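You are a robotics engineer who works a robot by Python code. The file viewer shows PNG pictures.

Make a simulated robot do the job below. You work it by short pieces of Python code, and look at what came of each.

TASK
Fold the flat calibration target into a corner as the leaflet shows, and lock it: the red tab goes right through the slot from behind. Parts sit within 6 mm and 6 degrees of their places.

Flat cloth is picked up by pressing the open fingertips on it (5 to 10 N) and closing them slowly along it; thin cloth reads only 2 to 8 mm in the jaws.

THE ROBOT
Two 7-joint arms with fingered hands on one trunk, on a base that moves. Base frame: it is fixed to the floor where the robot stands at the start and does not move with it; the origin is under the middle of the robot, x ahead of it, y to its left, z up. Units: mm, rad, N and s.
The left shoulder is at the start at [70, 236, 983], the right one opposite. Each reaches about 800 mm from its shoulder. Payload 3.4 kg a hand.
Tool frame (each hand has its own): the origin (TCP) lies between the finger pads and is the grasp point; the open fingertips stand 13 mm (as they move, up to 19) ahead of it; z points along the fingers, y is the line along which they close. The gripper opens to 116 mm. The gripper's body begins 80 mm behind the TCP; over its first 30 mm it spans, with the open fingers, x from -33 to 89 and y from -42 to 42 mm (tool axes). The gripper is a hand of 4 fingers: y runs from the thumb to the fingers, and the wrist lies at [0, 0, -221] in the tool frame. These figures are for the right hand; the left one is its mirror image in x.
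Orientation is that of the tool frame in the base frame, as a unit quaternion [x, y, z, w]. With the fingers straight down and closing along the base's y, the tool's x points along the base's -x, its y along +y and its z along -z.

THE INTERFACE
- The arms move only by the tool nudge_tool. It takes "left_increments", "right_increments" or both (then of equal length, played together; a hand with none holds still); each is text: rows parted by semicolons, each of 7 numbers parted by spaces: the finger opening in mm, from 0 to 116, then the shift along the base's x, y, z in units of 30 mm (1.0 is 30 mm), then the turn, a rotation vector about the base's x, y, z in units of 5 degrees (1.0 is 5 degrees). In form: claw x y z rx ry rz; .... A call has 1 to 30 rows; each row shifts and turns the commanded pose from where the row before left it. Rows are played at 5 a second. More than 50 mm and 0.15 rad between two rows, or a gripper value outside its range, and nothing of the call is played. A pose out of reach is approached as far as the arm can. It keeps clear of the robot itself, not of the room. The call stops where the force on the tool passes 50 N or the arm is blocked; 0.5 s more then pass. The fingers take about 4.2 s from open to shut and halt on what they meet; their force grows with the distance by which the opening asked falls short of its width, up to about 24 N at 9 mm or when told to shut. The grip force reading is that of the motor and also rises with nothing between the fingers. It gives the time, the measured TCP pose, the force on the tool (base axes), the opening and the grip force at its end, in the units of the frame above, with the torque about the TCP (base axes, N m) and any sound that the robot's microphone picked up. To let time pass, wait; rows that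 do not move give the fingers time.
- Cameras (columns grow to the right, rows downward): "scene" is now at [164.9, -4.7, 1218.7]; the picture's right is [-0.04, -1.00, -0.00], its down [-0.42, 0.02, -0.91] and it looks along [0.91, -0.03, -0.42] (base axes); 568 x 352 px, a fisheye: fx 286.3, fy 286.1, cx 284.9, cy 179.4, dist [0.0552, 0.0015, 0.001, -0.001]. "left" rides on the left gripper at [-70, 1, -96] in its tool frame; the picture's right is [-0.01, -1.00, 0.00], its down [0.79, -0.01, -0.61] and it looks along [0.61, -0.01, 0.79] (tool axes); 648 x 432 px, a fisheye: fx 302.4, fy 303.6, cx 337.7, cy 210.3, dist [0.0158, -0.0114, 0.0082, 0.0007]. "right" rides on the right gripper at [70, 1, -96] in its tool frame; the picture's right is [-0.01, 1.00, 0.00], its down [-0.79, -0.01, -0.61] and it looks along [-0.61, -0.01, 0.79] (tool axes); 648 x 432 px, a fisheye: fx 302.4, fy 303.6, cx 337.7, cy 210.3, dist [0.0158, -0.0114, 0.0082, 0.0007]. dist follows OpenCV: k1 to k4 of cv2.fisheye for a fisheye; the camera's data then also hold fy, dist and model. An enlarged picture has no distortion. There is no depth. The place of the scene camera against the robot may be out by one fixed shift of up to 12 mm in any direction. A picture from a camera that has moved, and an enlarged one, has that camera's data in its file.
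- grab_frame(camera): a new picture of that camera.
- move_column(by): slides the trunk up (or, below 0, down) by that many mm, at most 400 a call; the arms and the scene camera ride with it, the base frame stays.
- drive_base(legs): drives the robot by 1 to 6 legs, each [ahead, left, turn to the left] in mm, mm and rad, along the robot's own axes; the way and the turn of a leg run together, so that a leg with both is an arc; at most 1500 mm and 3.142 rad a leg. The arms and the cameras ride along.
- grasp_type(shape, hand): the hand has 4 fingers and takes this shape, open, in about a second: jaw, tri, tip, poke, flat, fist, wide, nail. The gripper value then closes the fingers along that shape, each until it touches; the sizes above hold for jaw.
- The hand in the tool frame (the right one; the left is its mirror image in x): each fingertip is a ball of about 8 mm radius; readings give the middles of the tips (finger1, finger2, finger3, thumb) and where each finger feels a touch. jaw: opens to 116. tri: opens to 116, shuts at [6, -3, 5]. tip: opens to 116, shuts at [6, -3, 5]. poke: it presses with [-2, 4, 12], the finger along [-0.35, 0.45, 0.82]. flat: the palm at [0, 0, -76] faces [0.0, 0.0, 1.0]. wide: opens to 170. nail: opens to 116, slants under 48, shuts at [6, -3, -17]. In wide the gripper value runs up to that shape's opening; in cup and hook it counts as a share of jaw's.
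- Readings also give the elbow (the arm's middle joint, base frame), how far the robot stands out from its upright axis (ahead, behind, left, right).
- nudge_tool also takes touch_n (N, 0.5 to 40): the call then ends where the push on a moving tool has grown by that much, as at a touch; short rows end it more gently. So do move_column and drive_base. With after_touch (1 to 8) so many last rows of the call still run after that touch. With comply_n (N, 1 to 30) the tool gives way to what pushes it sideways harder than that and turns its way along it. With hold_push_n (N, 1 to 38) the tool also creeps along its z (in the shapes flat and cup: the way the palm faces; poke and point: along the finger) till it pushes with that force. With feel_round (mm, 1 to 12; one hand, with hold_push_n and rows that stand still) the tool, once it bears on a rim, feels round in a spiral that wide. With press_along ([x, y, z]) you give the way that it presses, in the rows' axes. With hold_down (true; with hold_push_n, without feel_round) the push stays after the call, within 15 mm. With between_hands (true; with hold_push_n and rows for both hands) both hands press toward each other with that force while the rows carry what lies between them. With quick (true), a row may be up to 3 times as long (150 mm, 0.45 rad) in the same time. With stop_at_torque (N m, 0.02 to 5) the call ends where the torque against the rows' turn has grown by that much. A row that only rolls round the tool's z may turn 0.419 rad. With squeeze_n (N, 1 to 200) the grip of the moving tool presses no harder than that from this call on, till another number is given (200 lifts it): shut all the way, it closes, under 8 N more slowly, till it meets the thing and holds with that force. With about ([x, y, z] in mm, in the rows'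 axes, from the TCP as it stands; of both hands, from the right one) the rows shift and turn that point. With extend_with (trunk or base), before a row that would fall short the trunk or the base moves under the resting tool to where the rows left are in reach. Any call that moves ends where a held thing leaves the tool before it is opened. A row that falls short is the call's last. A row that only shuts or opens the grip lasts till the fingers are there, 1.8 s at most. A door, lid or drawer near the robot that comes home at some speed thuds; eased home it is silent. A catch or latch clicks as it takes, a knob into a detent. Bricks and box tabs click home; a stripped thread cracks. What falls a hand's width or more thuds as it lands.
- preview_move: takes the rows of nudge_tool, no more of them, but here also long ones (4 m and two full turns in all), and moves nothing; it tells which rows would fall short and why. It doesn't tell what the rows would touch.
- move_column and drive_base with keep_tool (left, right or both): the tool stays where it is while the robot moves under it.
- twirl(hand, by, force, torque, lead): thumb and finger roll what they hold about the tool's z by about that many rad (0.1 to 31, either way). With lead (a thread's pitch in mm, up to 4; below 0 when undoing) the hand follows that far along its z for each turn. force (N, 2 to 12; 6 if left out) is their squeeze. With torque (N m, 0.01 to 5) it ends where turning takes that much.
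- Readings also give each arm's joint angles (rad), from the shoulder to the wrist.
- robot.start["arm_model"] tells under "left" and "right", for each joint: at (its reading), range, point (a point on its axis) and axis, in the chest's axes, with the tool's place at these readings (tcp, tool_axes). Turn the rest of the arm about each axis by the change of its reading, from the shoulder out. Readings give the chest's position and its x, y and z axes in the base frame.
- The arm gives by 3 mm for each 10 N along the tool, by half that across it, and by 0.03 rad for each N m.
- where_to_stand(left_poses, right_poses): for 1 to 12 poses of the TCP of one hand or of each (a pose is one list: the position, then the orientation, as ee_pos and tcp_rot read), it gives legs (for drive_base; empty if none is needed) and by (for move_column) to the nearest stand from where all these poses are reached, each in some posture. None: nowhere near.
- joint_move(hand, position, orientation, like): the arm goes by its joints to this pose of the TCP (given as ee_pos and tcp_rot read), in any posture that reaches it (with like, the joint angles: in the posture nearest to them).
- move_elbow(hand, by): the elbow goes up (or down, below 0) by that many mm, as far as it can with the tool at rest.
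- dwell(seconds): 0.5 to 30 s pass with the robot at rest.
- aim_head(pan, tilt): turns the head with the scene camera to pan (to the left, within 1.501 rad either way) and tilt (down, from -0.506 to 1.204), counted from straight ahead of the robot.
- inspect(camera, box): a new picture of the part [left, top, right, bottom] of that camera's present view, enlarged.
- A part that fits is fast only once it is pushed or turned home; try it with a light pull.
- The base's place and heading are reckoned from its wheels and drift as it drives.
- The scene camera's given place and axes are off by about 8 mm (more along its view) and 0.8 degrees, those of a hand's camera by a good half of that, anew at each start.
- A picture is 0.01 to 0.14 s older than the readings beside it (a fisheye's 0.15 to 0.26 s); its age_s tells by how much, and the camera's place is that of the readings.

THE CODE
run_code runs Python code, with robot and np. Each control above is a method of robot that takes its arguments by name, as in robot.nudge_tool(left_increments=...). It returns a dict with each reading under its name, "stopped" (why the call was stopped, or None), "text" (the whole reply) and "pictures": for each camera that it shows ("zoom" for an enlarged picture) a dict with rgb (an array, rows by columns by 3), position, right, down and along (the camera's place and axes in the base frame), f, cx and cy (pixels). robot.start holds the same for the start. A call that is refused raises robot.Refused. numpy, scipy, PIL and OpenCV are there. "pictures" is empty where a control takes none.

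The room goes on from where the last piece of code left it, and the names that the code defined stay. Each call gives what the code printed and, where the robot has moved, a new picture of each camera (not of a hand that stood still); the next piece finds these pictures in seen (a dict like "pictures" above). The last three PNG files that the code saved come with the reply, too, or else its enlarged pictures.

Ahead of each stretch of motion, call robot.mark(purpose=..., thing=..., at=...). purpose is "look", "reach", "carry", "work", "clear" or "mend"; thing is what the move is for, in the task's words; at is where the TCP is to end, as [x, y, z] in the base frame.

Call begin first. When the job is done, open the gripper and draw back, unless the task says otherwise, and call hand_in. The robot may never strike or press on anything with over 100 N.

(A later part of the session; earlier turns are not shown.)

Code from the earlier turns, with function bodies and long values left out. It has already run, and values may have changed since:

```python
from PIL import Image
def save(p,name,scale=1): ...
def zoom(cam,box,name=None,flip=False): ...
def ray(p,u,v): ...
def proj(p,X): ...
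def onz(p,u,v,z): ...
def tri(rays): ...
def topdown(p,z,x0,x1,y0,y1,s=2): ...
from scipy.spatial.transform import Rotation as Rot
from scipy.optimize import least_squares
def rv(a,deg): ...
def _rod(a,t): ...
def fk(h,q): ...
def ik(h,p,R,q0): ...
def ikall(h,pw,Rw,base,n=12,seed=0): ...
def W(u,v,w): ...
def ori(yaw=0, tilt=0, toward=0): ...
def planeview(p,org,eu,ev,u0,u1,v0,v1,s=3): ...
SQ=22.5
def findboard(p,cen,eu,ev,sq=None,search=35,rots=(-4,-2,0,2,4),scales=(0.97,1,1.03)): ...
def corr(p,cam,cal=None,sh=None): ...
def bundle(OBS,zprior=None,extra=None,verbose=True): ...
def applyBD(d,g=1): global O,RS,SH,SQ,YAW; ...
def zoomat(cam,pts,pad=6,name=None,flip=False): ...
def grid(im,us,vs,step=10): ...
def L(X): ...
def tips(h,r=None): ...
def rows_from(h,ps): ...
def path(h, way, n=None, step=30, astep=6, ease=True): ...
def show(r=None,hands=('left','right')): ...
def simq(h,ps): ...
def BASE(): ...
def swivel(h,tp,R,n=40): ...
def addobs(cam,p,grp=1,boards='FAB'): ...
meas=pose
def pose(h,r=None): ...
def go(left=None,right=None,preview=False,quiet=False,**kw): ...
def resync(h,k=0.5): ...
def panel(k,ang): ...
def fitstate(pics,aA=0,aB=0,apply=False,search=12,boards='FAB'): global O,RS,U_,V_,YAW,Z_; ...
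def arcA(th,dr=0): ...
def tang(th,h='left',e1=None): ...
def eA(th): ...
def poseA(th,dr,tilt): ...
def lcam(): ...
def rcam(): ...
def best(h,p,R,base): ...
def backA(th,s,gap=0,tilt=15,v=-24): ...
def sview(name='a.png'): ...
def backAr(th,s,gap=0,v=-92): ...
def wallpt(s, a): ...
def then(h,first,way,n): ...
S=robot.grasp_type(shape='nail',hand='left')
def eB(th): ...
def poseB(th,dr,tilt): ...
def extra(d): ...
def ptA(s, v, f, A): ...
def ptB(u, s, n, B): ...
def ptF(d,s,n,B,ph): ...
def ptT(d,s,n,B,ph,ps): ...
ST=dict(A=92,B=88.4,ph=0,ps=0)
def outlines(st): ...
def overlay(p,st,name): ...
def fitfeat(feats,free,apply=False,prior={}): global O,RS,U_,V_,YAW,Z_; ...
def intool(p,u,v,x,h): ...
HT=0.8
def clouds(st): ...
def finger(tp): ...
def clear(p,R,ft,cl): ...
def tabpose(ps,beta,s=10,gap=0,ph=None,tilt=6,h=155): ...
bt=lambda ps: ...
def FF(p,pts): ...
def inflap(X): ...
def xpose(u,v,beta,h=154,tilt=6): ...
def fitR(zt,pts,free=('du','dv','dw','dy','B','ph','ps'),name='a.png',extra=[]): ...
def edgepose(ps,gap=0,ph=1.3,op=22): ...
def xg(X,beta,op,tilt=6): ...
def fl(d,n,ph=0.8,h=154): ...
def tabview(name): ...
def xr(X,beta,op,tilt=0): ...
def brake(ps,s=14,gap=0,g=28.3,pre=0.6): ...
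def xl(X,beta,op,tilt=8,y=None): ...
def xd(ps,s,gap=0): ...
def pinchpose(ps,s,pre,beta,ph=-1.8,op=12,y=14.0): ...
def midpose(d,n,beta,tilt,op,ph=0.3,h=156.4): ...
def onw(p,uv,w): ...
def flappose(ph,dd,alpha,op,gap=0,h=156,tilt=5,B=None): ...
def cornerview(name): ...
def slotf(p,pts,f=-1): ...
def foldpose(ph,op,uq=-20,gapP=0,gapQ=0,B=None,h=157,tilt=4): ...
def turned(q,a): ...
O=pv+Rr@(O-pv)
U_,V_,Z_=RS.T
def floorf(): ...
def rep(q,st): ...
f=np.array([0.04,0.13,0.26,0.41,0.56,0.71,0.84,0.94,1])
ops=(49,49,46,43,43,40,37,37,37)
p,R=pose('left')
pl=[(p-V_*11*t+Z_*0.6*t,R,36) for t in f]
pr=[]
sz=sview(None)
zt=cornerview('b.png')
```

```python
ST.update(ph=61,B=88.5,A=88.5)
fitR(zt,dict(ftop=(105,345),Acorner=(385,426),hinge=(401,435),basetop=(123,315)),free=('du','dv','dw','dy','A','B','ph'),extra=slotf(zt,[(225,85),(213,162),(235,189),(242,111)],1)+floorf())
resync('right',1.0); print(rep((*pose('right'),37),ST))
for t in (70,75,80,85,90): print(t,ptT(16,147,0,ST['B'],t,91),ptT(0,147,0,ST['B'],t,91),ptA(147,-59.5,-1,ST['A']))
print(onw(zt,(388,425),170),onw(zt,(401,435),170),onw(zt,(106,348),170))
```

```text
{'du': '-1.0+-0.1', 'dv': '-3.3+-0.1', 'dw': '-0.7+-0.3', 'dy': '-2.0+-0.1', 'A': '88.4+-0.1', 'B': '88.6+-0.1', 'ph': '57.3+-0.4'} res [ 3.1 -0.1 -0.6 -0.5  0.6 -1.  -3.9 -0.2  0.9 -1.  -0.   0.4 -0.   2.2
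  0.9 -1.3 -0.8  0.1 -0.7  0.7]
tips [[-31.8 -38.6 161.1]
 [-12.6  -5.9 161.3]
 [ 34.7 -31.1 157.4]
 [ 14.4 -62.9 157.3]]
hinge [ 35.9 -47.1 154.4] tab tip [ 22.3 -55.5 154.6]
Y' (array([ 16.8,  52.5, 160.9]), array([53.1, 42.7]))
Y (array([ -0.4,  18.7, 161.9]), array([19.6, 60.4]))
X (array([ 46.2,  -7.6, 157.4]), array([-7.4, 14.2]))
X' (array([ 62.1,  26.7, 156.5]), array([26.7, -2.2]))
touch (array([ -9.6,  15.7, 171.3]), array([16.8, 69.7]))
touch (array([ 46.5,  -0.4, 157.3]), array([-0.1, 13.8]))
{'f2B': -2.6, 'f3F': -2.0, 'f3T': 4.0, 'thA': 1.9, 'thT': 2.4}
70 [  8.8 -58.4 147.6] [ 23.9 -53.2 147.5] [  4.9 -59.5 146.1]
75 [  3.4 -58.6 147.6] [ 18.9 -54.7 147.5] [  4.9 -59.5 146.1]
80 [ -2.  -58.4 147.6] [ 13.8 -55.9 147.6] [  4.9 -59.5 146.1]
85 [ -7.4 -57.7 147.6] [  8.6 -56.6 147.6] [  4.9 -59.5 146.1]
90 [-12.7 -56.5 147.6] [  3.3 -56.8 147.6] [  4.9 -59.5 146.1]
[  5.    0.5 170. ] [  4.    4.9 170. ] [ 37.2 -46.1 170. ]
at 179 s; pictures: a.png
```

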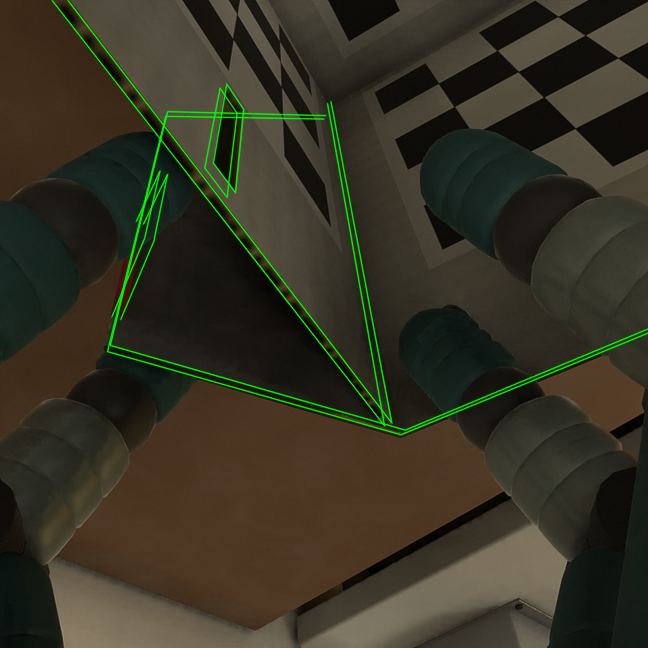

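```python
def pushpose(ph,dd,dr,op,B,h=157,r=7.5,tilt=4):
    R=ori(90+dr,tilt,dr); return W(*ptF(dd,h,-r,B,ph))-R@np.array([-19.3,-(op/2+8.6),4.8]),R,op
print(L(pushpose(57.3,46.2,-29,37,88.6)[0]),L(pose('right')[0]))
f=np.array([0.05,0.15,0.28,0.42,0.56,0.7,0.83,0.94,1]); ops=(37,34,34,31,31,28,25,25,25)
p,R=pose('left'); pl=[(p-V_*1.0*t,R,36) for t in f]; pr=[]
for t,o_ in zip(f,ops):
    q=pushpose(57.3+12.7*t,46.2-3.4*t,-29+17*t,37-12*t,88.6+0.6*t,r=7.5-1.0*t); pr.append((q[0],q[1],o_))
go(pl,pr); print(S['right_fingertips'])
zt=zoomat('right',[W(-25,10,175),W(45,10,175),W(45,-70,130),W(-10,-80,172),W(0,-80,125),W(0,0,0)],pad=10,name='b.png')
zs_=zoomat('scene',[W(0,-20,185),W(30,-100,185),W(0,-100,110),W(0,-20,110)],name='a.png')
zl=zoomat('left',[W(0,15,100),W(0,-90,172),W(0,15,175),W(0,-90,100)],pad=10,name='c.png')
```

```text
[  1.9 -34.9 163.7] [  1.7 -35.  164. ]
left miss [-0.4 -0.7  1.3] [-0.1  0.  -0. ]
right miss [-1.5  0.8 -1.8] [ 0.1 -0.1  0.3]
t 182.1 stopped: None
left tcp(sheet) [-102.9  -20.6  160. ] F(sheet) [0.1 0.6 0.6] T [0.03, 0.0, 0.01] grip 35.2 0.0 elbow [613.9, 258.7, 1370.9] q [2.136, 0.36, -2.098, 2.145, -1.23, 0.916, 3.023]
   tips(sheet) [[-117.8, -46.1, 179.8], [-80.4, -38.9, 179.0], [-89.5, 10.6, 172.1], [-126.6, 3.0, 174.1]]
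right tcp(sheet) [ -1.8 -49.6 161.2] F(sheet) [-0.6  0.2 -0.6] T [-0.02, 0.0, 0.03] grip 24.7 0.1 elbow [567.4, -370.9, 1324.5] q [1.929, 0.417, -1.986, 1.796, -1.229, 1.236, 1.726]
   tips(sheet) [[-24.1, -64.3, 158.3], [-16.7, -27.4, 158.1], [21.7, -35.0, 155.9], [12.7, -71.6, 155.6]]
   right_touch [None, None, [-12.2, -19.8, -3.4], [12.4, -28.6, -3.8]]
   left joints allow a turn about the tool's z of [6.109, -1.047]
   right joints allow a turn about the tool's z of [1.745, -4.712]
[[18.9, 18.7, 4.1], [-18.7, 18.9, 4.4], [-19.1, -20.3, 3.9], [18.6, -19.0, 4.2]]
at 182 s; pictures: scene, right, left, b.png, a.png, c.png
```

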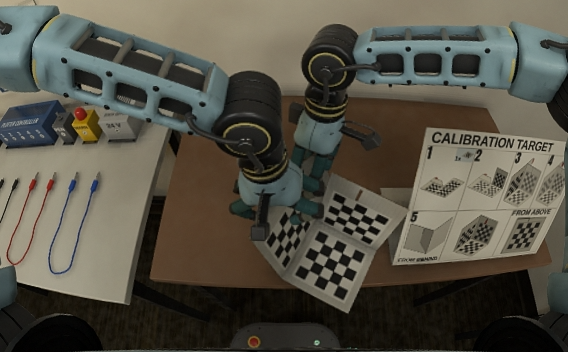

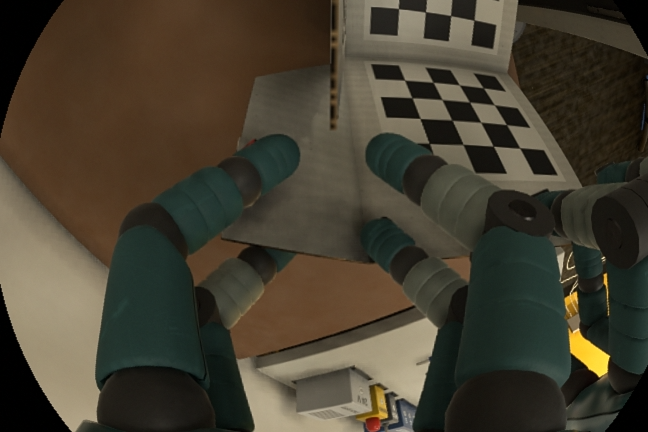

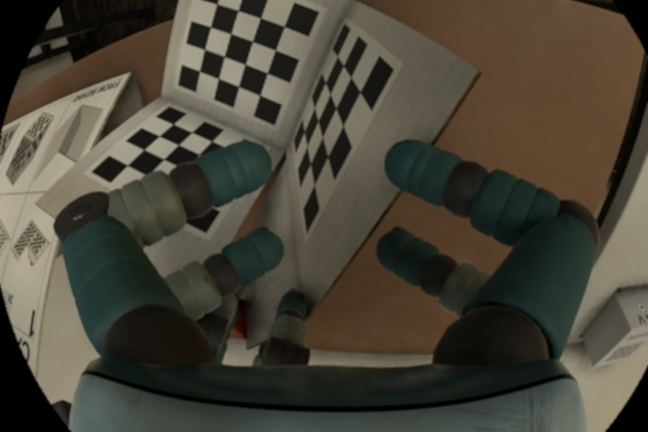

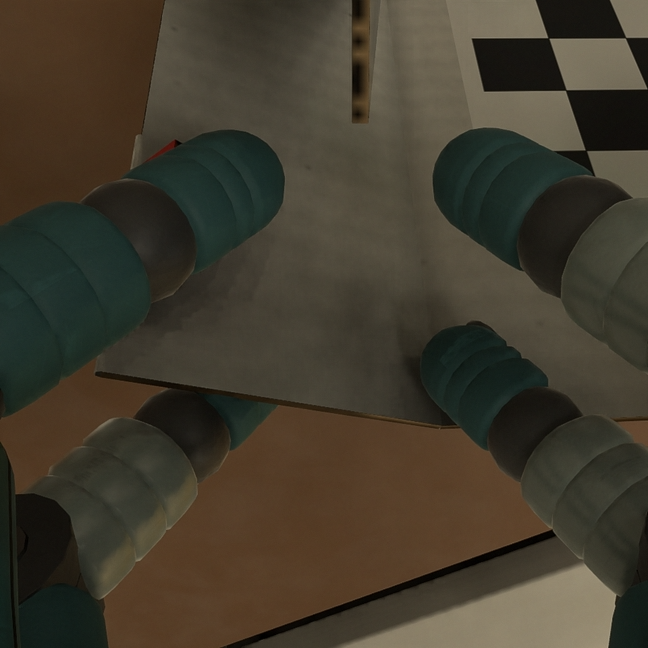

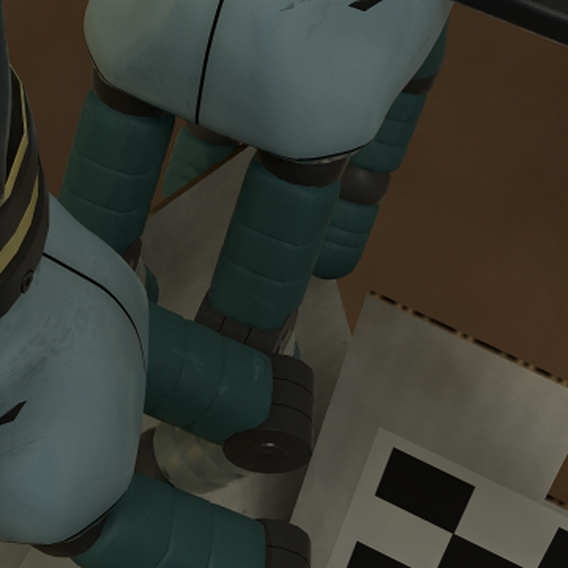

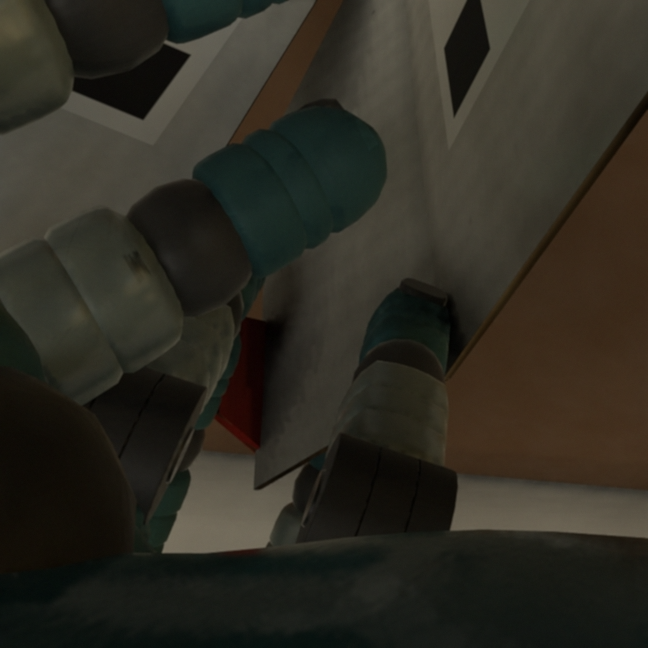

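```python
sp=corr(robot.grab_frame(camera='scene')['pictures']['scene'],'scene')
a,b=onz(sp,286,280,O[2]),onz(sp,347,313,O[2]); YAW=np.degrees(np.arctan2(*(a-b)[1::-1]))-90; RS=rv([0,0,1],YAW); U_,V_,Z_=RS.T; O=a+148.5*U_
sz=corr(zoom('scene',[235,160,430,325],'a.png'),'scene')
x=fitstate([sz],aA=[85,90],aB=[65,70,75],apply=True,search=18); x=fitstate([sz],aA=x[3],aB=x[4],apply=True); print(O,YAW)
x=fitstate([lcam()],aA=x[3],aB=x[4]); x=fitstate([rcam()],aB=x[4],boards='FB')
print('corners',W(-148.5,0,0),W(-148.5,-148.5,0),W(0,-148.5,0))
print('table edge',[onz(sp,*uv,850) for uv in ((153,277),(260,284),(400,280))])
print('leaflet foot',onz(sp,394,265,850),onz(sp,381,188,850))
```

```text
F 0.93 16 0 | A 0.86 16 85 | B 0.65 12 70 | 
 du -1.1 dv 8.6 dyaw 0.35 A 83.9 B 69.7 rms 0.69
F 0.96 16 0 | A 0.9 16 83.8725956796357 | B 0.76 12 69.6874278483786 | 
 du 0.0 dv -0.0 dyaw -0.00 A 83.9 B 69.7 rms 0.69
[ 667.4 -124.3  852.2] -35.36915284623715
F 0.82 15 0 | A 0.65 8 83.87486060763788 | B 0.89 16 69.68791631378667 | 
 du -1.8 dv 0.2 dyaw 0.26 A 83.9 B 69.3 rms 0.56
F 0.33 4 0 | B 0.87 16 69.2885192416409 | 
 du -0.9 dv 1.1 dyaw 0.79 A 0.0 B 69.6 rms 0.50
corners [546.3 -38.4 852.2] [ 460.4 -159.5  852.2] [ 581.5 -245.4  852.2]
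table edge [array([563.5, 240.2, 850. ]), array([539.3,   8.1, 850. ]), array([ 511.2, -284.5,  850. ])]
leaflet foot [ 545.8 -278.9  850. ] [ 738.2 -297.5  850. ]
at 182 s; pictures: a.png
```

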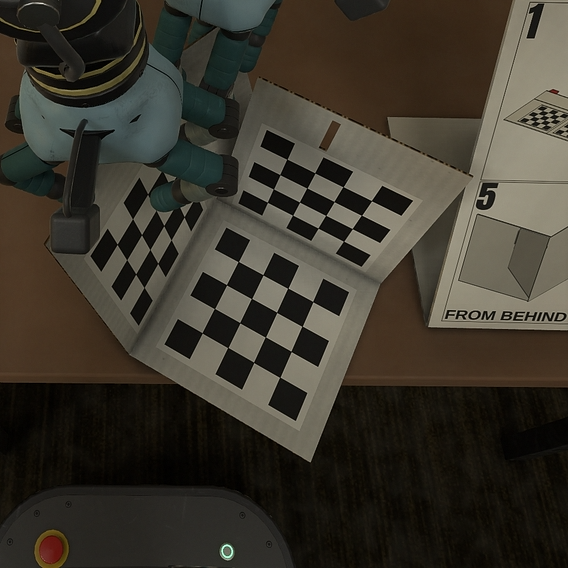

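```python
ST.update(A=83,B=69.5,ph=30)
fitR(zt,dict(ftop=(96,371),Acorner=(352,123),hinge=(441,427)),free=('du','dv','dw','dy','A','B','ph'),extra=floorf()+FF(rcam(),dict(flow=(256,77))))
CMD={h:meas(h) for h in ('left','right')}; show()
def gripB(B,s,op,u=-112,tilt=None):
    R=ori(180,90-B if tilt is None else tilt,90); return W(*ptB(u,s,0,B))-R@np.array([0,0,-17.]),R,op
B_=ST['B']; p,R=pose('left')
pl=then('left',[(p+Z_*4,R,36)],[gripB(B_,196,36),gripB(B_,150,36)],13)
print([L(q[0]).round().tolist() for q in pl]); print('edge',ptB(-112,171,0,B_))
ft=np.array(S['left_fingertips'])
for q in pl[::2]: print(np.round(L(ft@q[1].T+q[0])).tolist())
go(pl,preview=True); simq('left',pl)
```

```text
{'du': '0.4+-0.1', 'dv': '-1.2+-0.2', 'dw': '3.7+-0.2', 'dy': '-0.5+-0.1', 'A': '83.2+-0.1', 'B': '69.4+-0.1', 'ph': '21.2+-0.6'} res [ 1.3 -0.3 -0.4  6.9 -1.  -3.1  1.9  0.2  2.1 -0.6  2.4 -1.7  3.3 -2.3
 -1.1  0.9  0.4 -0.3  0.2  1. ]
tips [[ -3.   12.8 154.6]
 [ -4.7  50.4 154.4]
 [ 34.4  52.4 152.2]
 [ 34.6  14.7 151.9]]
hinge [ 59.5  33.8 151. ] tab tip [ 53.5  19.9 156.2]
Y' (array([  9.6,  42.1, 150. ]), array([42.9, 50. ]))
Y (array([ -4.8,   9.9, 163. ]), array([10.9, 64.9]))
X (array([ 30.7,  -6.7, 161.7]), array([-6.3, 29.7]))
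X' (array([ 43.7,  26. , 148.1]), array([26.2, 16.2]))
touch (array([ 34.3,   1.6, 166.1]), array([ 2., 26.]))
touch (array([ 51.6,  19.1, 157.3]), array([19.2,  8.4]))
t 182.1 stopped: None
left tcp(sheet) [-90.   36.  156.3] F(sheet) [-0.   0.6  0.6] T [0.03, 0.0, 0.01] grip 35.2 0.0 elbow [613.9, 258.7, 1370.9] q [2.136, 0.36, -2.098, 2.145, -1.23, 0.916, 3.023]
   tips(sheet) [[-98.2, 7.6, 176.1], [-63.7, 23.8, 175.3], [-84.5, 69.6, 168.4], [-118.7, 53.1, 170.3]]
right tcp(sheet) [ 15.2  32.5 157.5] F(sheet) [-0.6  0.  -0.6] T [-0.02, 0.0, 0.03] grip 24.7 0.1 elbow [567.4, -370.9, 1324.5] q [1.929, 0.417, -1.986, 1.796, -1.229, 1.236, 1.726]
   tips(sheet) [[-3.0, 12.8, 154.6], [-4.7, 50.4, 154.4], [34.4, 52.4, 152.2], [34.6, 14.7, 151.9]]
   right_touch [None, None, [-12.2, -19.8, -3.4], [12.4, -28.6, -3.8]]
   left joints allow a turn about the tool's z of [6.109, -1.047]
   right joints allow a turn about the tool's z of [1.745, -4.712]
[[-90.0, 36.0, 160.0], [-92.0, 38.0, 161.0], [-93.0, 40.0, 161.0], [-95.0, 43.0, 162.0], [-98.0, 45.0, 163.0], [-100.0, 49.0, 163.0], [-103.0, 52.0, 164.0], [-106.0, 56.0, 165.0], [-109.0, 59.0, 166.0], [-112.0, 63.0, 167.0], [-112.0, 59.0, 155.0], [-112.0, 54.0, 143.0], [-112.0, 50.0, 133.0], [-112.0, 47.0, 124.0]]
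edge [-112.    60.2  159.2]
[[-98.0, 8.0, 180.0], [-64.0, 24.0, 179.0], [-85.0, 70.0, 172.0], [-119.0, 53.0, 174.0]]
[[-104.0, 13.0, 182.0], [-68.0, 27.0, 181.0], [-86.0, 74.0, 172.0], [-121.0, 60.0, 175.0]]
[[-110.0, 20.0, 184.0], [-74.0, 31.0, 183.0], [-87.0, 79.0, 172.0], [-124.0, 68.0, 175.0]]
[[-119.0, 30.0, 187.0], [-81.0, 37.0, 186.0], [-90.0, 85.0, 172.0], [-127.0, 78.0, 175.0]]
[[-127.0, 40.0, 190.0], [-89.0, 43.0, 189.0], [-92.0, 91.0, 172.0], [-130.0, 88.0, 175.0]]
[[-131.0, 41.0, 179.0], [-93.0, 41.0, 178.0], [-93.0, 89.0, 161.0], [-131.0, 88.0, 163.0]]
[[-131.0, 33.0, 157.0], [-93.0, 33.0, 156.0], [-93.0, 81.0, 139.0], [-131.0, 80.0, 141.0]]
every row is in reach
left fingertips at the last pose, as now bent (base frame): [[579.0, -25.0, 1003.0], [609.0, -47.0, 1002.0], [637.0, -9.0, 984.0], [606.0, 13.0, 985.0]]
3 [2.14, 0.43, -2.1, 2.16, -1.19, 0.9, 2.84] 0.0 [ 614.6  278.6 1368.7]
7 [2.06, 0.6, -2.08, 2.18, -1.14, 0.93, 2.5] 0.0 [ 610.9  319.6 1343.9]
11 [1.98, 0.63, -2.1, 2.17, -1.16, 0.89, 2.34] 0.0 [ 615.8  326.3 1323.1]
13 [1.94, 0.58, -2.13, 2.16, -1.21, 0.84, 2.37] 0.0 [ 622.7  315.8 1316.6]
at 182 s; pictures: scene, a.png
```

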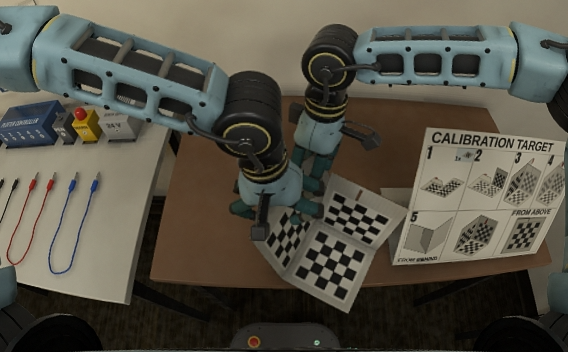

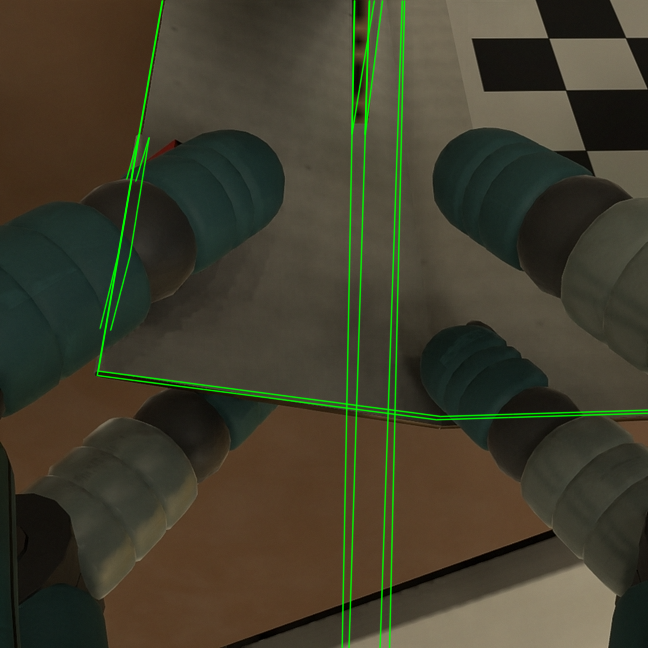

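```python
robot.mark(purpose='mend',thing='side wall, slipped from the left hand',at=pl[-1][0].tolist())
go(pl)
zb=zoomat('left',tips('left'),pad=45,name='b.png')
x=fitstate([lcam()],aA=84,aB=69.5)
if abs(x[1])<5 and abs(x[4]-69.4)<2 and not S['stopped']:
    p,R=pose('left'); go([(p,R,0)]*3,squeeze_n=22); print(S['left_fingertips'])
    zb=zoomat('left',tips('left'),pad=65,name='c.png')
```

```text
left miss [ 0.6  2.4 -0.8] [-0.1  0.1 -0.2]
t 185.4 stopped: None
left tcp(sheet) [-111.4   49.2  122.9] F(sheet) [ 0.2 -0.4 -0.6] T [0.01, 0.01, 0.02] grip 35.2 0.1 elbow [622.8, 321.1, 1310.5] q [1.916, 0.602, -2.101, 2.168, -1.241, 0.866, 2.377]
   tips(sheet) [[-130.6, 31.8, 147.2], [-92.5, 32.0, 146.3], [-92.5, 79.5, 128.5], [-130.4, 79.2, 130.6]]
right tcp(sheet) [ 15.1  32.7 157.4] F(sheet) [0.3 0.1 0.1] T [-0.04, 0.04, -0.04] grip 23.3 0.5 elbow [567.4, -370.9, 1324.5] q [1.929, 0.417, -1.988, 1.796, -1.229, 1.236, 1.726]
   tips(sheet) [[-3.0, 13.1, 154.5], [-4.9, 50.7, 154.4], [34.3, 52.6, 152.1], [34.6, 14.1, 150.9]]
   right_touch [None, [-24.6, 18.8, 8.6], [-11.6, -19.7, -3.7], [11.9, -29.5, -3.1]]
   left joints allow a turn about the tool's z of [5.411, -1.222]
F 0.79 13 0 | A 0.63 8 84 | B 0.04 0 69.5 | 
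 du -5.3 dv 5.1 dyaw 1.70 A 87.8 B 0.0 rms 0.90
at 185 s; pictures: scene, left, b.png
```

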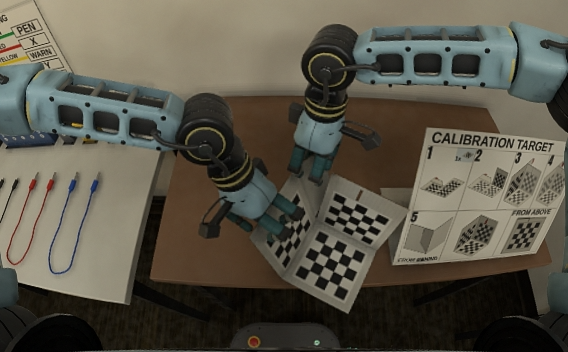

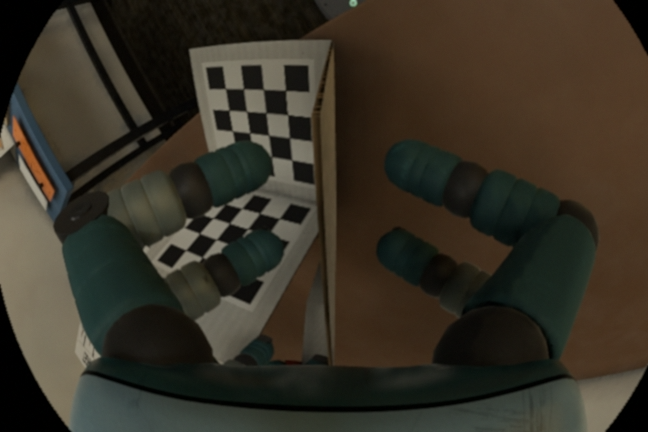

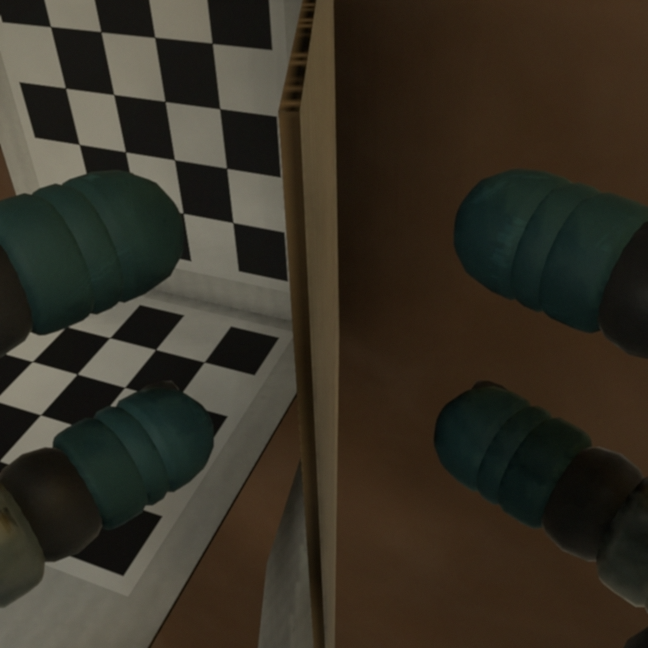

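```python
p,R=pose('left'); go([(p,R,0)]*3,squeeze_n=22); print(S['left_fingertips'])
zb=zoomat('left',tips('left'),pad=65,name='c.png')
if S['left_grip_force']>5 and all(S.get('left_touch',[None])):
    p,R=pose('right'); robot.mark(purpose='clear',thing='flap',at=(p+eB(72)*46).tolist())
    go(None,[(p+eB(72)*a,R,28) for a in (2,7,15,26,37,46)])
    sz=sview('a.png'); O[2]=852.3; x=fitstate([sz],aA=84,aB=[65,70])
```

```text
left miss [ 0.4  2.4 -0.8] [-0.1  0.1 -0.2]
t 187.8 stopped: None
left tcp(sheet) [-111.6   49.2  122.9] F(sheet) [-0.6  0.5  0.7] T [0.03, 0.03, 0.0] grip 0.0 21.8 elbow [622.8, 321.1, 1310.5] q [1.916, 0.602, -2.101, 2.168, -1.241, 0.864, 2.377]
   tips(sheet) [[-129.8, 50.4, 142.0], [-92.5, 49.8, 143.4], [-92.2, 61.5, 138.6], [-131.2, 60.4, 138.3]]
right tcp(sheet) [ 15.1  33.  157.3] F(sheet) [0.4 0.  0.6] T [0.01, 0.01, 0.01] grip 23.3 0.8 elbow [566.0, -374.0, 1321.7] q [1.929, 0.417, -1.988, 1.794, -1.229, 1.236, 1.726]
   tips(sheet) [[-3.1, 13.3, 154.4], [-5.0, 51.0, 154.3], [34.2, 52.9, 152.0], [34.5, 14.4, 150.8]]
   left_mean force [-0.02, 0.0, 0.11]
   left_touch [[-19.0, 2.4, -17.5], [19.7, 0.8, -18.4], [18.9, -1.3, -19.4], [-19.2, 0.3, -19.3]]
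   right_mean force [0.0, 0.17, 0.02]
   right_touch [None, [-24.3, 20.6, 11.2], [-12.6, -20.2, -4.0], [12.0, -28.7, -2.6]]
   left joints allow a turn about the tool's z of [5.411, -1.222]
[[-18.2, 5.7, -18.3], [19.1, 6.7, -19.5], [19.4, -6.0, -19.1], [-19.6, -4.9, -18.4]]
right miss [1.1 0.6 0.6] [ 0.   0.2 -0.3]
t 189.5 stopped: None
left tcp(sheet) [-111.6   49.3  123. ] F(sheet) [ 0.2 -0.2 -0.6] T [-0.03, -0.01, 0.0] grip 0.0 21.7 elbow [619.3, 318.3, 1312.8] q [1.916, 0.604, -2.101, 2.168, -1.243, 0.864, 2.377]
   tips(sheet) [[-129.8, 50.5, 142.1], [-92.5, 50.0, 143.6], [-92.2, 61.7, 138.7], [-130.9, 60.6, 137.9]]
right tcp(sheet) [ 16.3  47.3 201.8] F(sheet) [ 0.2 -1.   0.1] T [0.01, 0.07, 0.01] grip 28.4 0.0 elbow [564.5, -358.9, 1339.1] q [1.977, 0.384, -1.916, 1.724, -1.15, 1.33, 1.702]
   tips(sheet) [[-4.9, 27.2, 199.3], [-6.9, 65.6, 198.6], [36.8, 67.2, 195.3], [38.6, 29.0, 195.6]]
   left_touch [[-19.0, 1.3, -17.8], [19.6, 1.1, -18.6], [18.4, -1.0, -19.5], [-18.7, 0.7, -18.1]]
   right joints allow a turn about the tool's z of [1.745, -4.712]
F 0.94 16 0 | A 0.87 16 84 | B 0.76 9 70 | 
 du 1.0 dv -0.4 dyaw -0.11 A 83.9 B 67.8 rms 0.89
at 190 s; pictures: scene, right, left, c.png, a.png
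```

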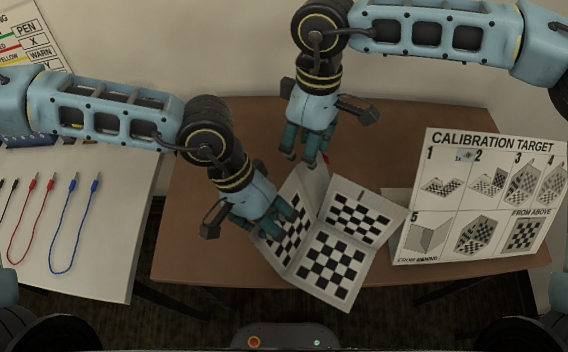

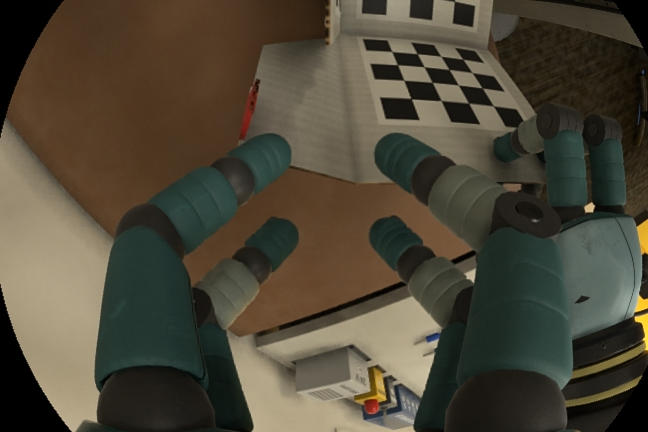

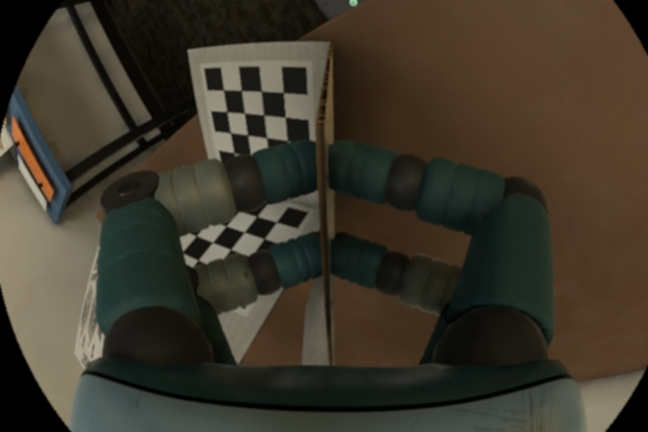

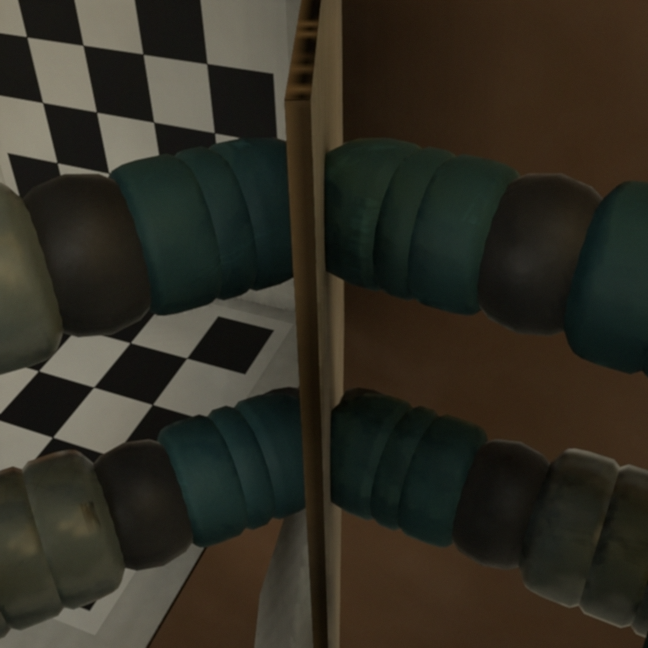

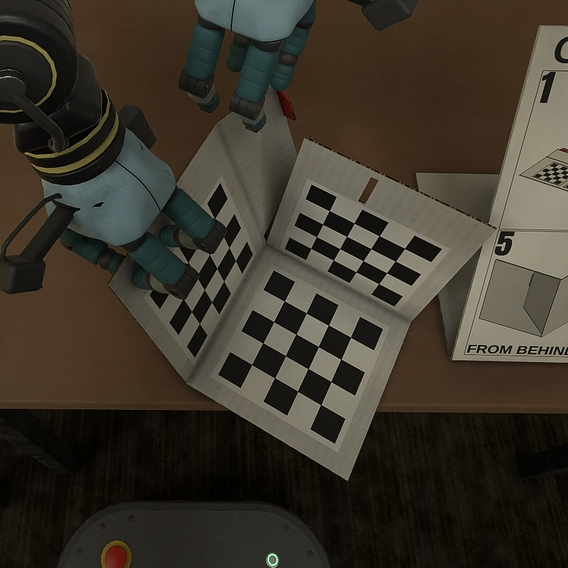

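```python
CMD['left']=meas('left'); resync('right',0.7)
Oold,RSold=O.copy(),RS.copy()
O=np.array([735,-50,852.3]); YAW=-22; RS=rv([0,0,1],YAW); U_,V_,Z_=RS.T
def gripB(B,s,u=-111.5,tilt=None):
    R=ori(180,90-B if tilt is None else tilt,90); return W(*ptB(u,s,0,B))-R@np.array([0,0.3,-18.8]),R,0
ST.update(B=85.5,ph=23,A=84)
pl=path('left',[gripB(84,157,tilt=3)],n=20)
pr=path('right',[foldpose(23,52,uq=-19,gapP=4,gapQ=2,h=196)],n=20)
print(foldpose.info)
for a,b in zip(pl[::3],pr[::3]): print(round(np.linalg.norm(a[0]+a[1]@[0,0,-221]-b[0]-b[1]@[0,0,-180])),end=' ')
robot.mark(purpose='mend',thing='calibration target, back to its place on the table',at=pl[-1][0].tolist())
go(pl,pr,preview=True)
```

```text
(44.5, np.float64(2.9))
168 164 160 155 151 149 148 every row is in reach
left fingertips at the last pose, as now bent (base frame): [[617.0, 7.0, 1006.0], [652.0, -7.0, 1007.0], [656.0, 4.0, 1007.0], [621.0, 17.0, 1006.0]]
right fingertips at the last pose, as now bent (base frame): [[718.0, -77.0, 1050.0], [731.0, -41.0, 1049.0], [772.0, -55.0, 1046.0], [760.0, -91.0, 1046.0]]
at 190 s; pictures: scene
```

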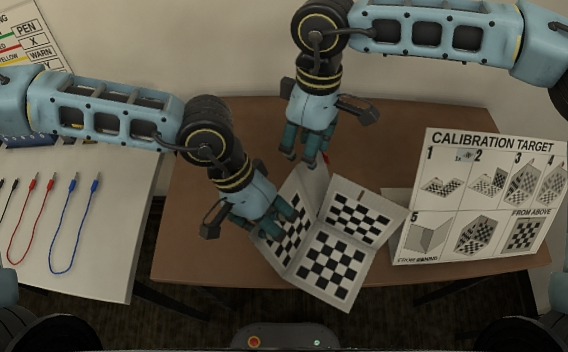

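```python
go(pl,pr); print(S['left_fingertips'])
sz=sview('a.png'); x=fitstate([sz],aA=84,boards='FA',search=25)
x=fitstate([rcam()],aB=[75,80,85],boards='FB',search=20)
zt=cornerview('b.png')
```

```text
left miss [-0.4 -2.  -0.8] [-0.1 -0.1 -0. ]
right miss [-0.4 -0.2 -1.4] [-0.3  0.5 -0.1]
t 194.0 stopped: None
left tcp(sheet) [-111.9   13.7  135.8] F(sheet) [ 0.1  0.1 -0.8] T [-0.04, -0.01, -0.06] grip 0.0 21.9 elbow [613.5, 279.5, 1363.6] q [2.103, 0.445, -2.173, 2.155, -1.306, 0.984, 2.777]
   tips(sheet) [[-129.9, 9.2, 154.6], [-92.8, 8.0, 155.7], [-92.5, 20.7, 154.6], [-131.2, 19.8, 153.5]]
right tcp(sheet) [ 15.9 -12.  198.8] F(sheet) [-0.2  0.6  0.1] T [-0.03, 0.02, -0.03] grip 51.6 0.0 elbow [587.2, -319.5, 1322.8] q [1.892, 0.209, -1.88, 1.449, -1.154, 1.405, 1.381]
   tips(sheet) [[-17.5, -33.1, 198.0], [-19.0, 4.7, 196.0], [48.0, 8.6, 191.4], [50.5, -29.6, 190.9]]
   left_touch [[-18.8, 0.9, -18.2], [18.8, 0.6, -19.4], [18.5, -0.5, -18.7], [-19.0, -0.8, -19.3]]
   left joints allow a turn about the tool's z of [5.76, -0.698]
   right joints allow a turn about the tool's z of [1.92, -4.363]
[[-18.0, 5.5, -18.6], [19.1, 6.7, -19.5], [19.4, -6.0, -19.1], [-19.3, -5.2, -18.0]]
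F 0.93 16 0 | A 0.91 16 84 | 
 du 1.5 dv -6.2 dyaw -1.32 A 83.8 B 0.0 rms 1.11
F 0.56 11 0 | B 0.69 12 85 | 
 du -5.3 dv -3.7 dyaw 1.10 A -0.0 B 81.2 rms 0.64
at 194 s; pictures: scene, right, left, a.png, b.png
```

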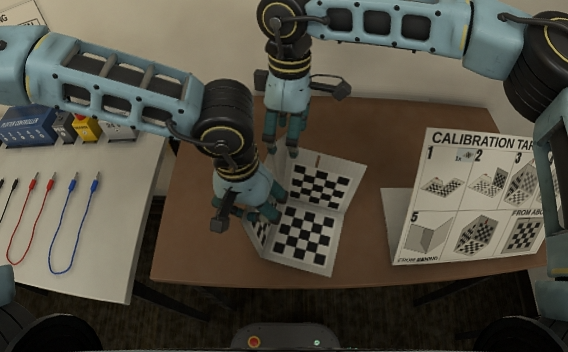

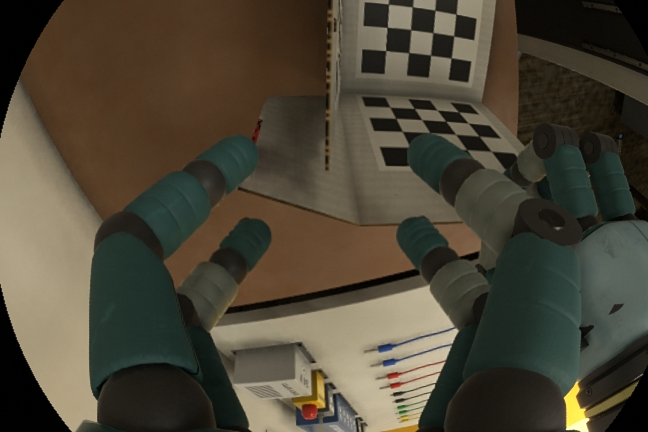

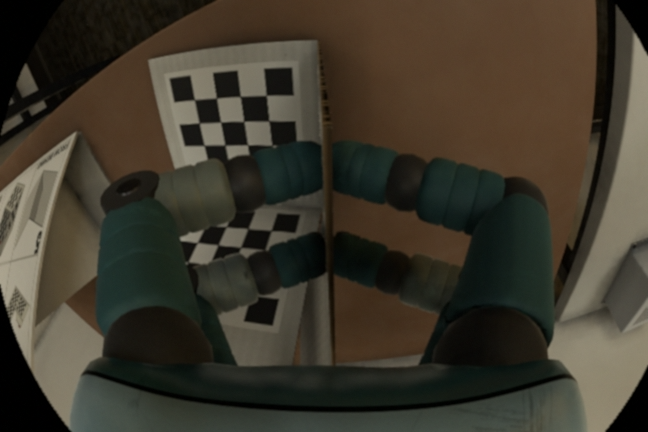

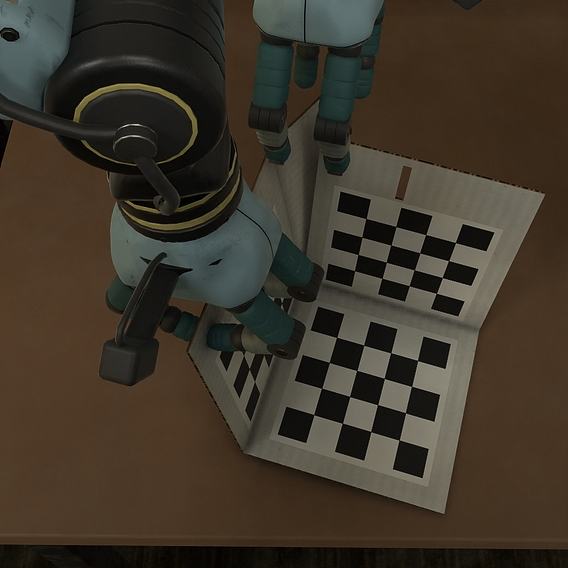

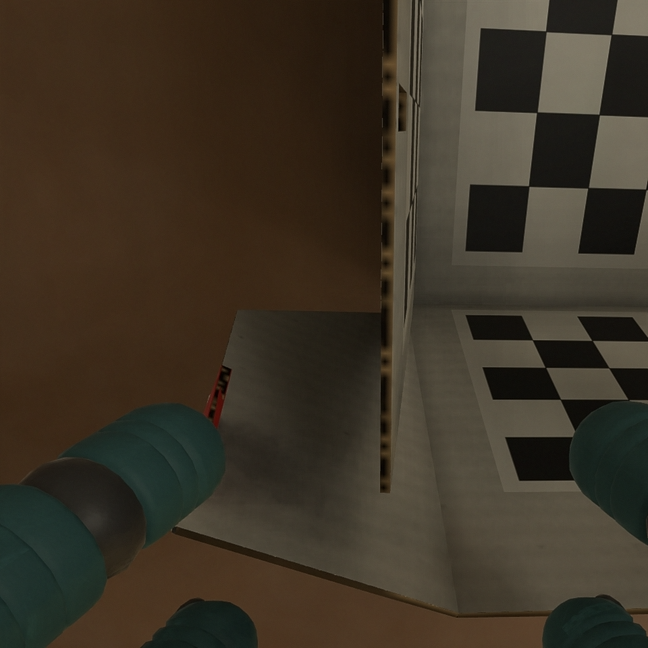

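```python
def fit6(p,aA,aB,boards='FAB',search=20):
    ob=[]
    for k,a in (('F',0),('A',aA),('B',aB)):
        if k in boards:
            mx,o=findboard(p,*panel(k,a),search=search,rots=(-3,0,3),scales=(1,))
            if len(o)>=4: ob.append((k,o))
    def res(x):
        R=RS@Rot.from_rotvec(np.radians(x[3:6])).as_matrix(); o0=O+RS@x[:3]; r=[]
        for k,o in ob:
            P_=np.array([{'F':lambda:np.array([i*SQ-73.5,j*SQ-73.5,0]),'A':lambda:ptA(i*SQ+68.6,j*SQ-73.5,1,x[6]),'B':lambda:ptB(i*SQ-73.5,j*SQ+68.6,HT,x[7])}[k]() for i,j in o[:,:2]])
            r.append((proj(p,P_@R.T+o0)-o[:,2:]).ravel())
        return np.r_[np.concatenate(r),0.003*(x-x0)]
    x0=np.r_[np.zeros(6),aA,aB]; s=least_squares(res,x0,loss='soft_l1')
    print([(k,len(o)) for k,o in ob],'d',s.x[:3],'rot',s.x[3:6],'A %.1f B %.1f rms %.2f'%(s.x[6],s.x[7],np.sqrt(np.mean(s.fun**2)))); return s.x
x6=fit6(sz,84,81,'FA'); fit6(rcam(),84,82,'FB'); fit6(lcam(),84,82,'FA')
```

```text
[('F', 16), ('A', 16)] d [-2.9 -3.6  8.8] rot [ 3.1 -0.1  0.7] A 83.6 B 81.0 rms 0.15
[('F', 11), ('B', 13)] d [-2.5 -4.6  7.1] rot [1.4 0.4 0.6] A 84.0 B 81.2 rms 0.21
[('F', 11), ('A', 6)] d [-3.8 -3.   8.4] rot [3.2 1.  0.6] A 83.7 B 82.0 rms 0.17
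at 194 s; pictures: none, as the robot has not moved
```

```python
p,R=pose('left')
go([(p-Z_*a,R,0) for a in (2,4,5.5,7,8.5,10,11.5,13)],touch_n=3)
p,R=pose('left')
go([(p-Z_*a-V_*b,rv(U_,2*b/7+1e-6)@R,0) for a,b in ((1.5,0),(3,0),(4,0.5),(4,2),(3.9,4),(3.7,6),(3.6,7))]); print(S['left_fingertips'])
sz=sview('a.png'); fit6(sz,84,86,'FA'); fit6(rcam(),84,86,'FB'); fit6(lcam(),84,86,'FA')
zt=cornerview('b.png')
```

```text
left miss [-0.5 -0.7  4.7] [-0.1 -0.1  0.1]
t 196.0 stopped: stopped in row 7 (left hand): the force on the tool changed by as much as was asked; the commanded pose now lies on the row's line, as far along as the tool got
left tcp(sheet) [-112.    15.   128.3] F(sheet) [ 0.5 -0.8  2.6] T [-0.07, -0.01, 0.04] grip 0.0 22.0 elbow [616.3, 277.2, 1355.7] q [2.087, 0.438, -2.189, 2.152, -1.326, 0.969, 2.786]
   tips(sheet) [[-130.0, 10.5, 147.1], [-92.9, 9.4, 148.2], [-92.6, 22.1, 147.1], [-131.3, 21.2, 146.0]]
right tcp(sheet) [ 15.8 -12.1 198.8] F(sheet) [-0.4  0.3 -0.4] T [0.0, 0.01, 0.01] grip 51.6 0.0 elbow [587.2, -319.5, 1322.8] q [1.892, 0.209, -1.88, 1.449, -1.154, 1.403, 1.381]
   tips(sheet) [[-17.7, -33.1, 198.0], [-19.1, 4.7, 196.0], [48.0, 8.5, 191.4], [50.3, -29.7, 190.9]]
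   left_touch [[-19.5, 1.0, -16.9], [18.9, 0.4, -19.3], [19.6, -1.2, -18.5], [-18.9, -0.2, -19.2]]
   left joints allow a turn about the tool's z of [5.76, -0.698]
   stopped in row 7 (left hand) the force on the tool changed by as much as was asked; the commanded pose now lies on the row's line, as far along as the tool got
left miss [-0.5 -1.4  2.5] [ 0.1 -0.3  0.1]
t 197.6 stopped: None
left tcp(sheet) [-112.5    6.6  127.2] F(sheet) [-0.   0.9 11.1] T [-0.01, 0.01, 0.01] grip 0.0 22.2 elbow [621.6, 263.9, 1360.9] q [2.089, 0.379, -2.175, 2.135, -1.325, 0.99, 2.829]
   tips(sheet) [[-130.6, 1.4, 145.8], [-93.5, 0.2, 146.9], [-93.2, 12.9, 146.3], [-131.2, 12.3, 145.3]]
right tcp(sheet) [ 15.6 -12.4 198.9] F(sheet) [ 0.4 -0.6  0.1] T [-0.01, 0.01, -0.02] grip 51.6 0.0 elbow [587.2, -319.5, 1322.8] q [1.89, 0.208, -1.88, 1.447, -1.154, 1.405, 1.379]
   tips(sheet) [[-17.9, -33.4, 198.1], [-19.3, 4.4, 196.1], [47.8, 8.2, 191.5], [50.1, -30.0, 191.0]]
   left_touch [[-19.7, 1.3, -18.8], [19.2, 0.4, -20.0], [18.8, -1.5, -19.3], [-18.4, -0.2, -18.9]]
   left joints allow a turn about the tool's z of [5.76, -0.175]
[[-18.0, 5.5, -18.6], [19.1, 6.7, -19.5], [19.4, -6.0, -19.1], [-18.6, -5.4, -18.3]]
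[('F', 16), ('A', 16)] d [-2.6 -3.7  0.7] rot [ 0.  -0.3  0.7] A 83.6 B 86.0 rms 0.15
[('F', 11), ('B', 14)] d [-1.7 -4.1  0. ] rot [-1.7 -0.   0.7] A 84.0 B 86.8 rms 0.20
[('F', 10), ('A', 6)] d [-2.7 -2.8 -0.2] rot [0.3 0.5 0.8] A 83.6 B 86.0 rms 0.16
at 198 s; pictures: scene, left, a.png, b.png
```

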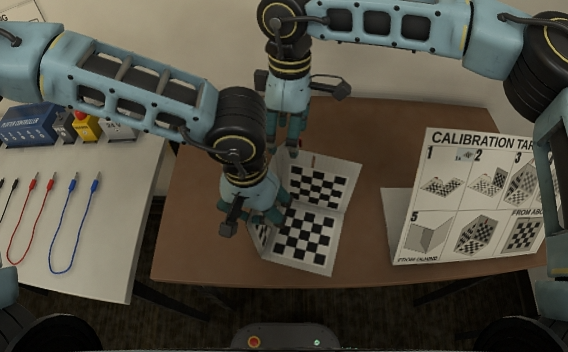

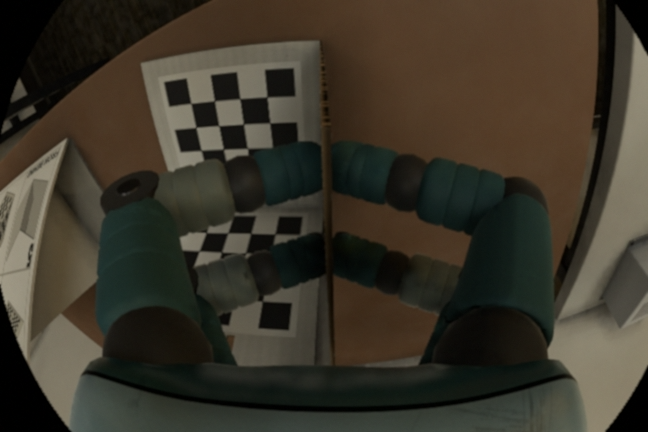

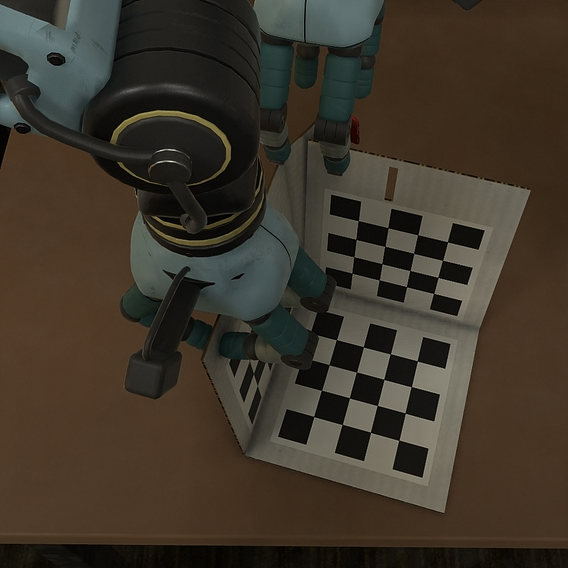

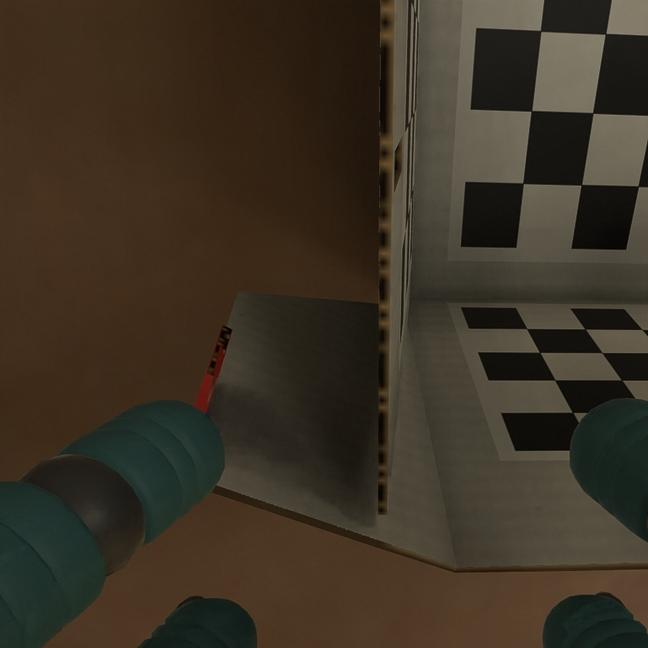

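```python
zt=cornerview('a.png'); sv=sview('b.png'); Image.fromarray(robot.grab_frame(camera='right')['pictures']['right']['rgb']).save('c.png'); show()
```

```text
t 197.6 stopped: None
left tcp(sheet) [-112.5    6.6  127.2] F(sheet) [-0.   0.9 11.1] T [-0.01, 0.01, 0.01] grip 0.0 22.2 elbow [621.6, 263.9, 1360.9] q [2.089, 0.379, -2.175, 2.135, -1.325, 0.99, 2.829]
   tips(sheet) [[-130.6, 1.4, 145.8], [-93.5, 0.2, 146.9], [-93.2, 12.9, 146.3], [-131.2, 12.3, 145.3]]
right tcp(sheet) [ 15.6 -12.4 198.9] F(sheet) [ 0.4 -0.6  0.1] T [-0.01, 0.01, -0.02] grip 51.6 0.0 elbow [587.2, -319.5, 1322.8] q [1.89, 0.208, -1.88, 1.447, -1.154, 1.405, 1.379]
   tips(sheet) [[-17.9, -33.4, 198.1], [-19.3, 4.4, 196.1], [47.8, 8.2, 191.5], [50.1, -30.0, 191.0]]
   left_touch [[-19.7, 1.3, -18.8], [19.2, 0.4, -20.0], [18.8, -1.5, -19.3], [-18.4, -0.2, -18.9]]
   left joints allow a turn about the tool's z of [5.76, -0.175]
at 198 s; pictures: a.png, b.png, c.png
```

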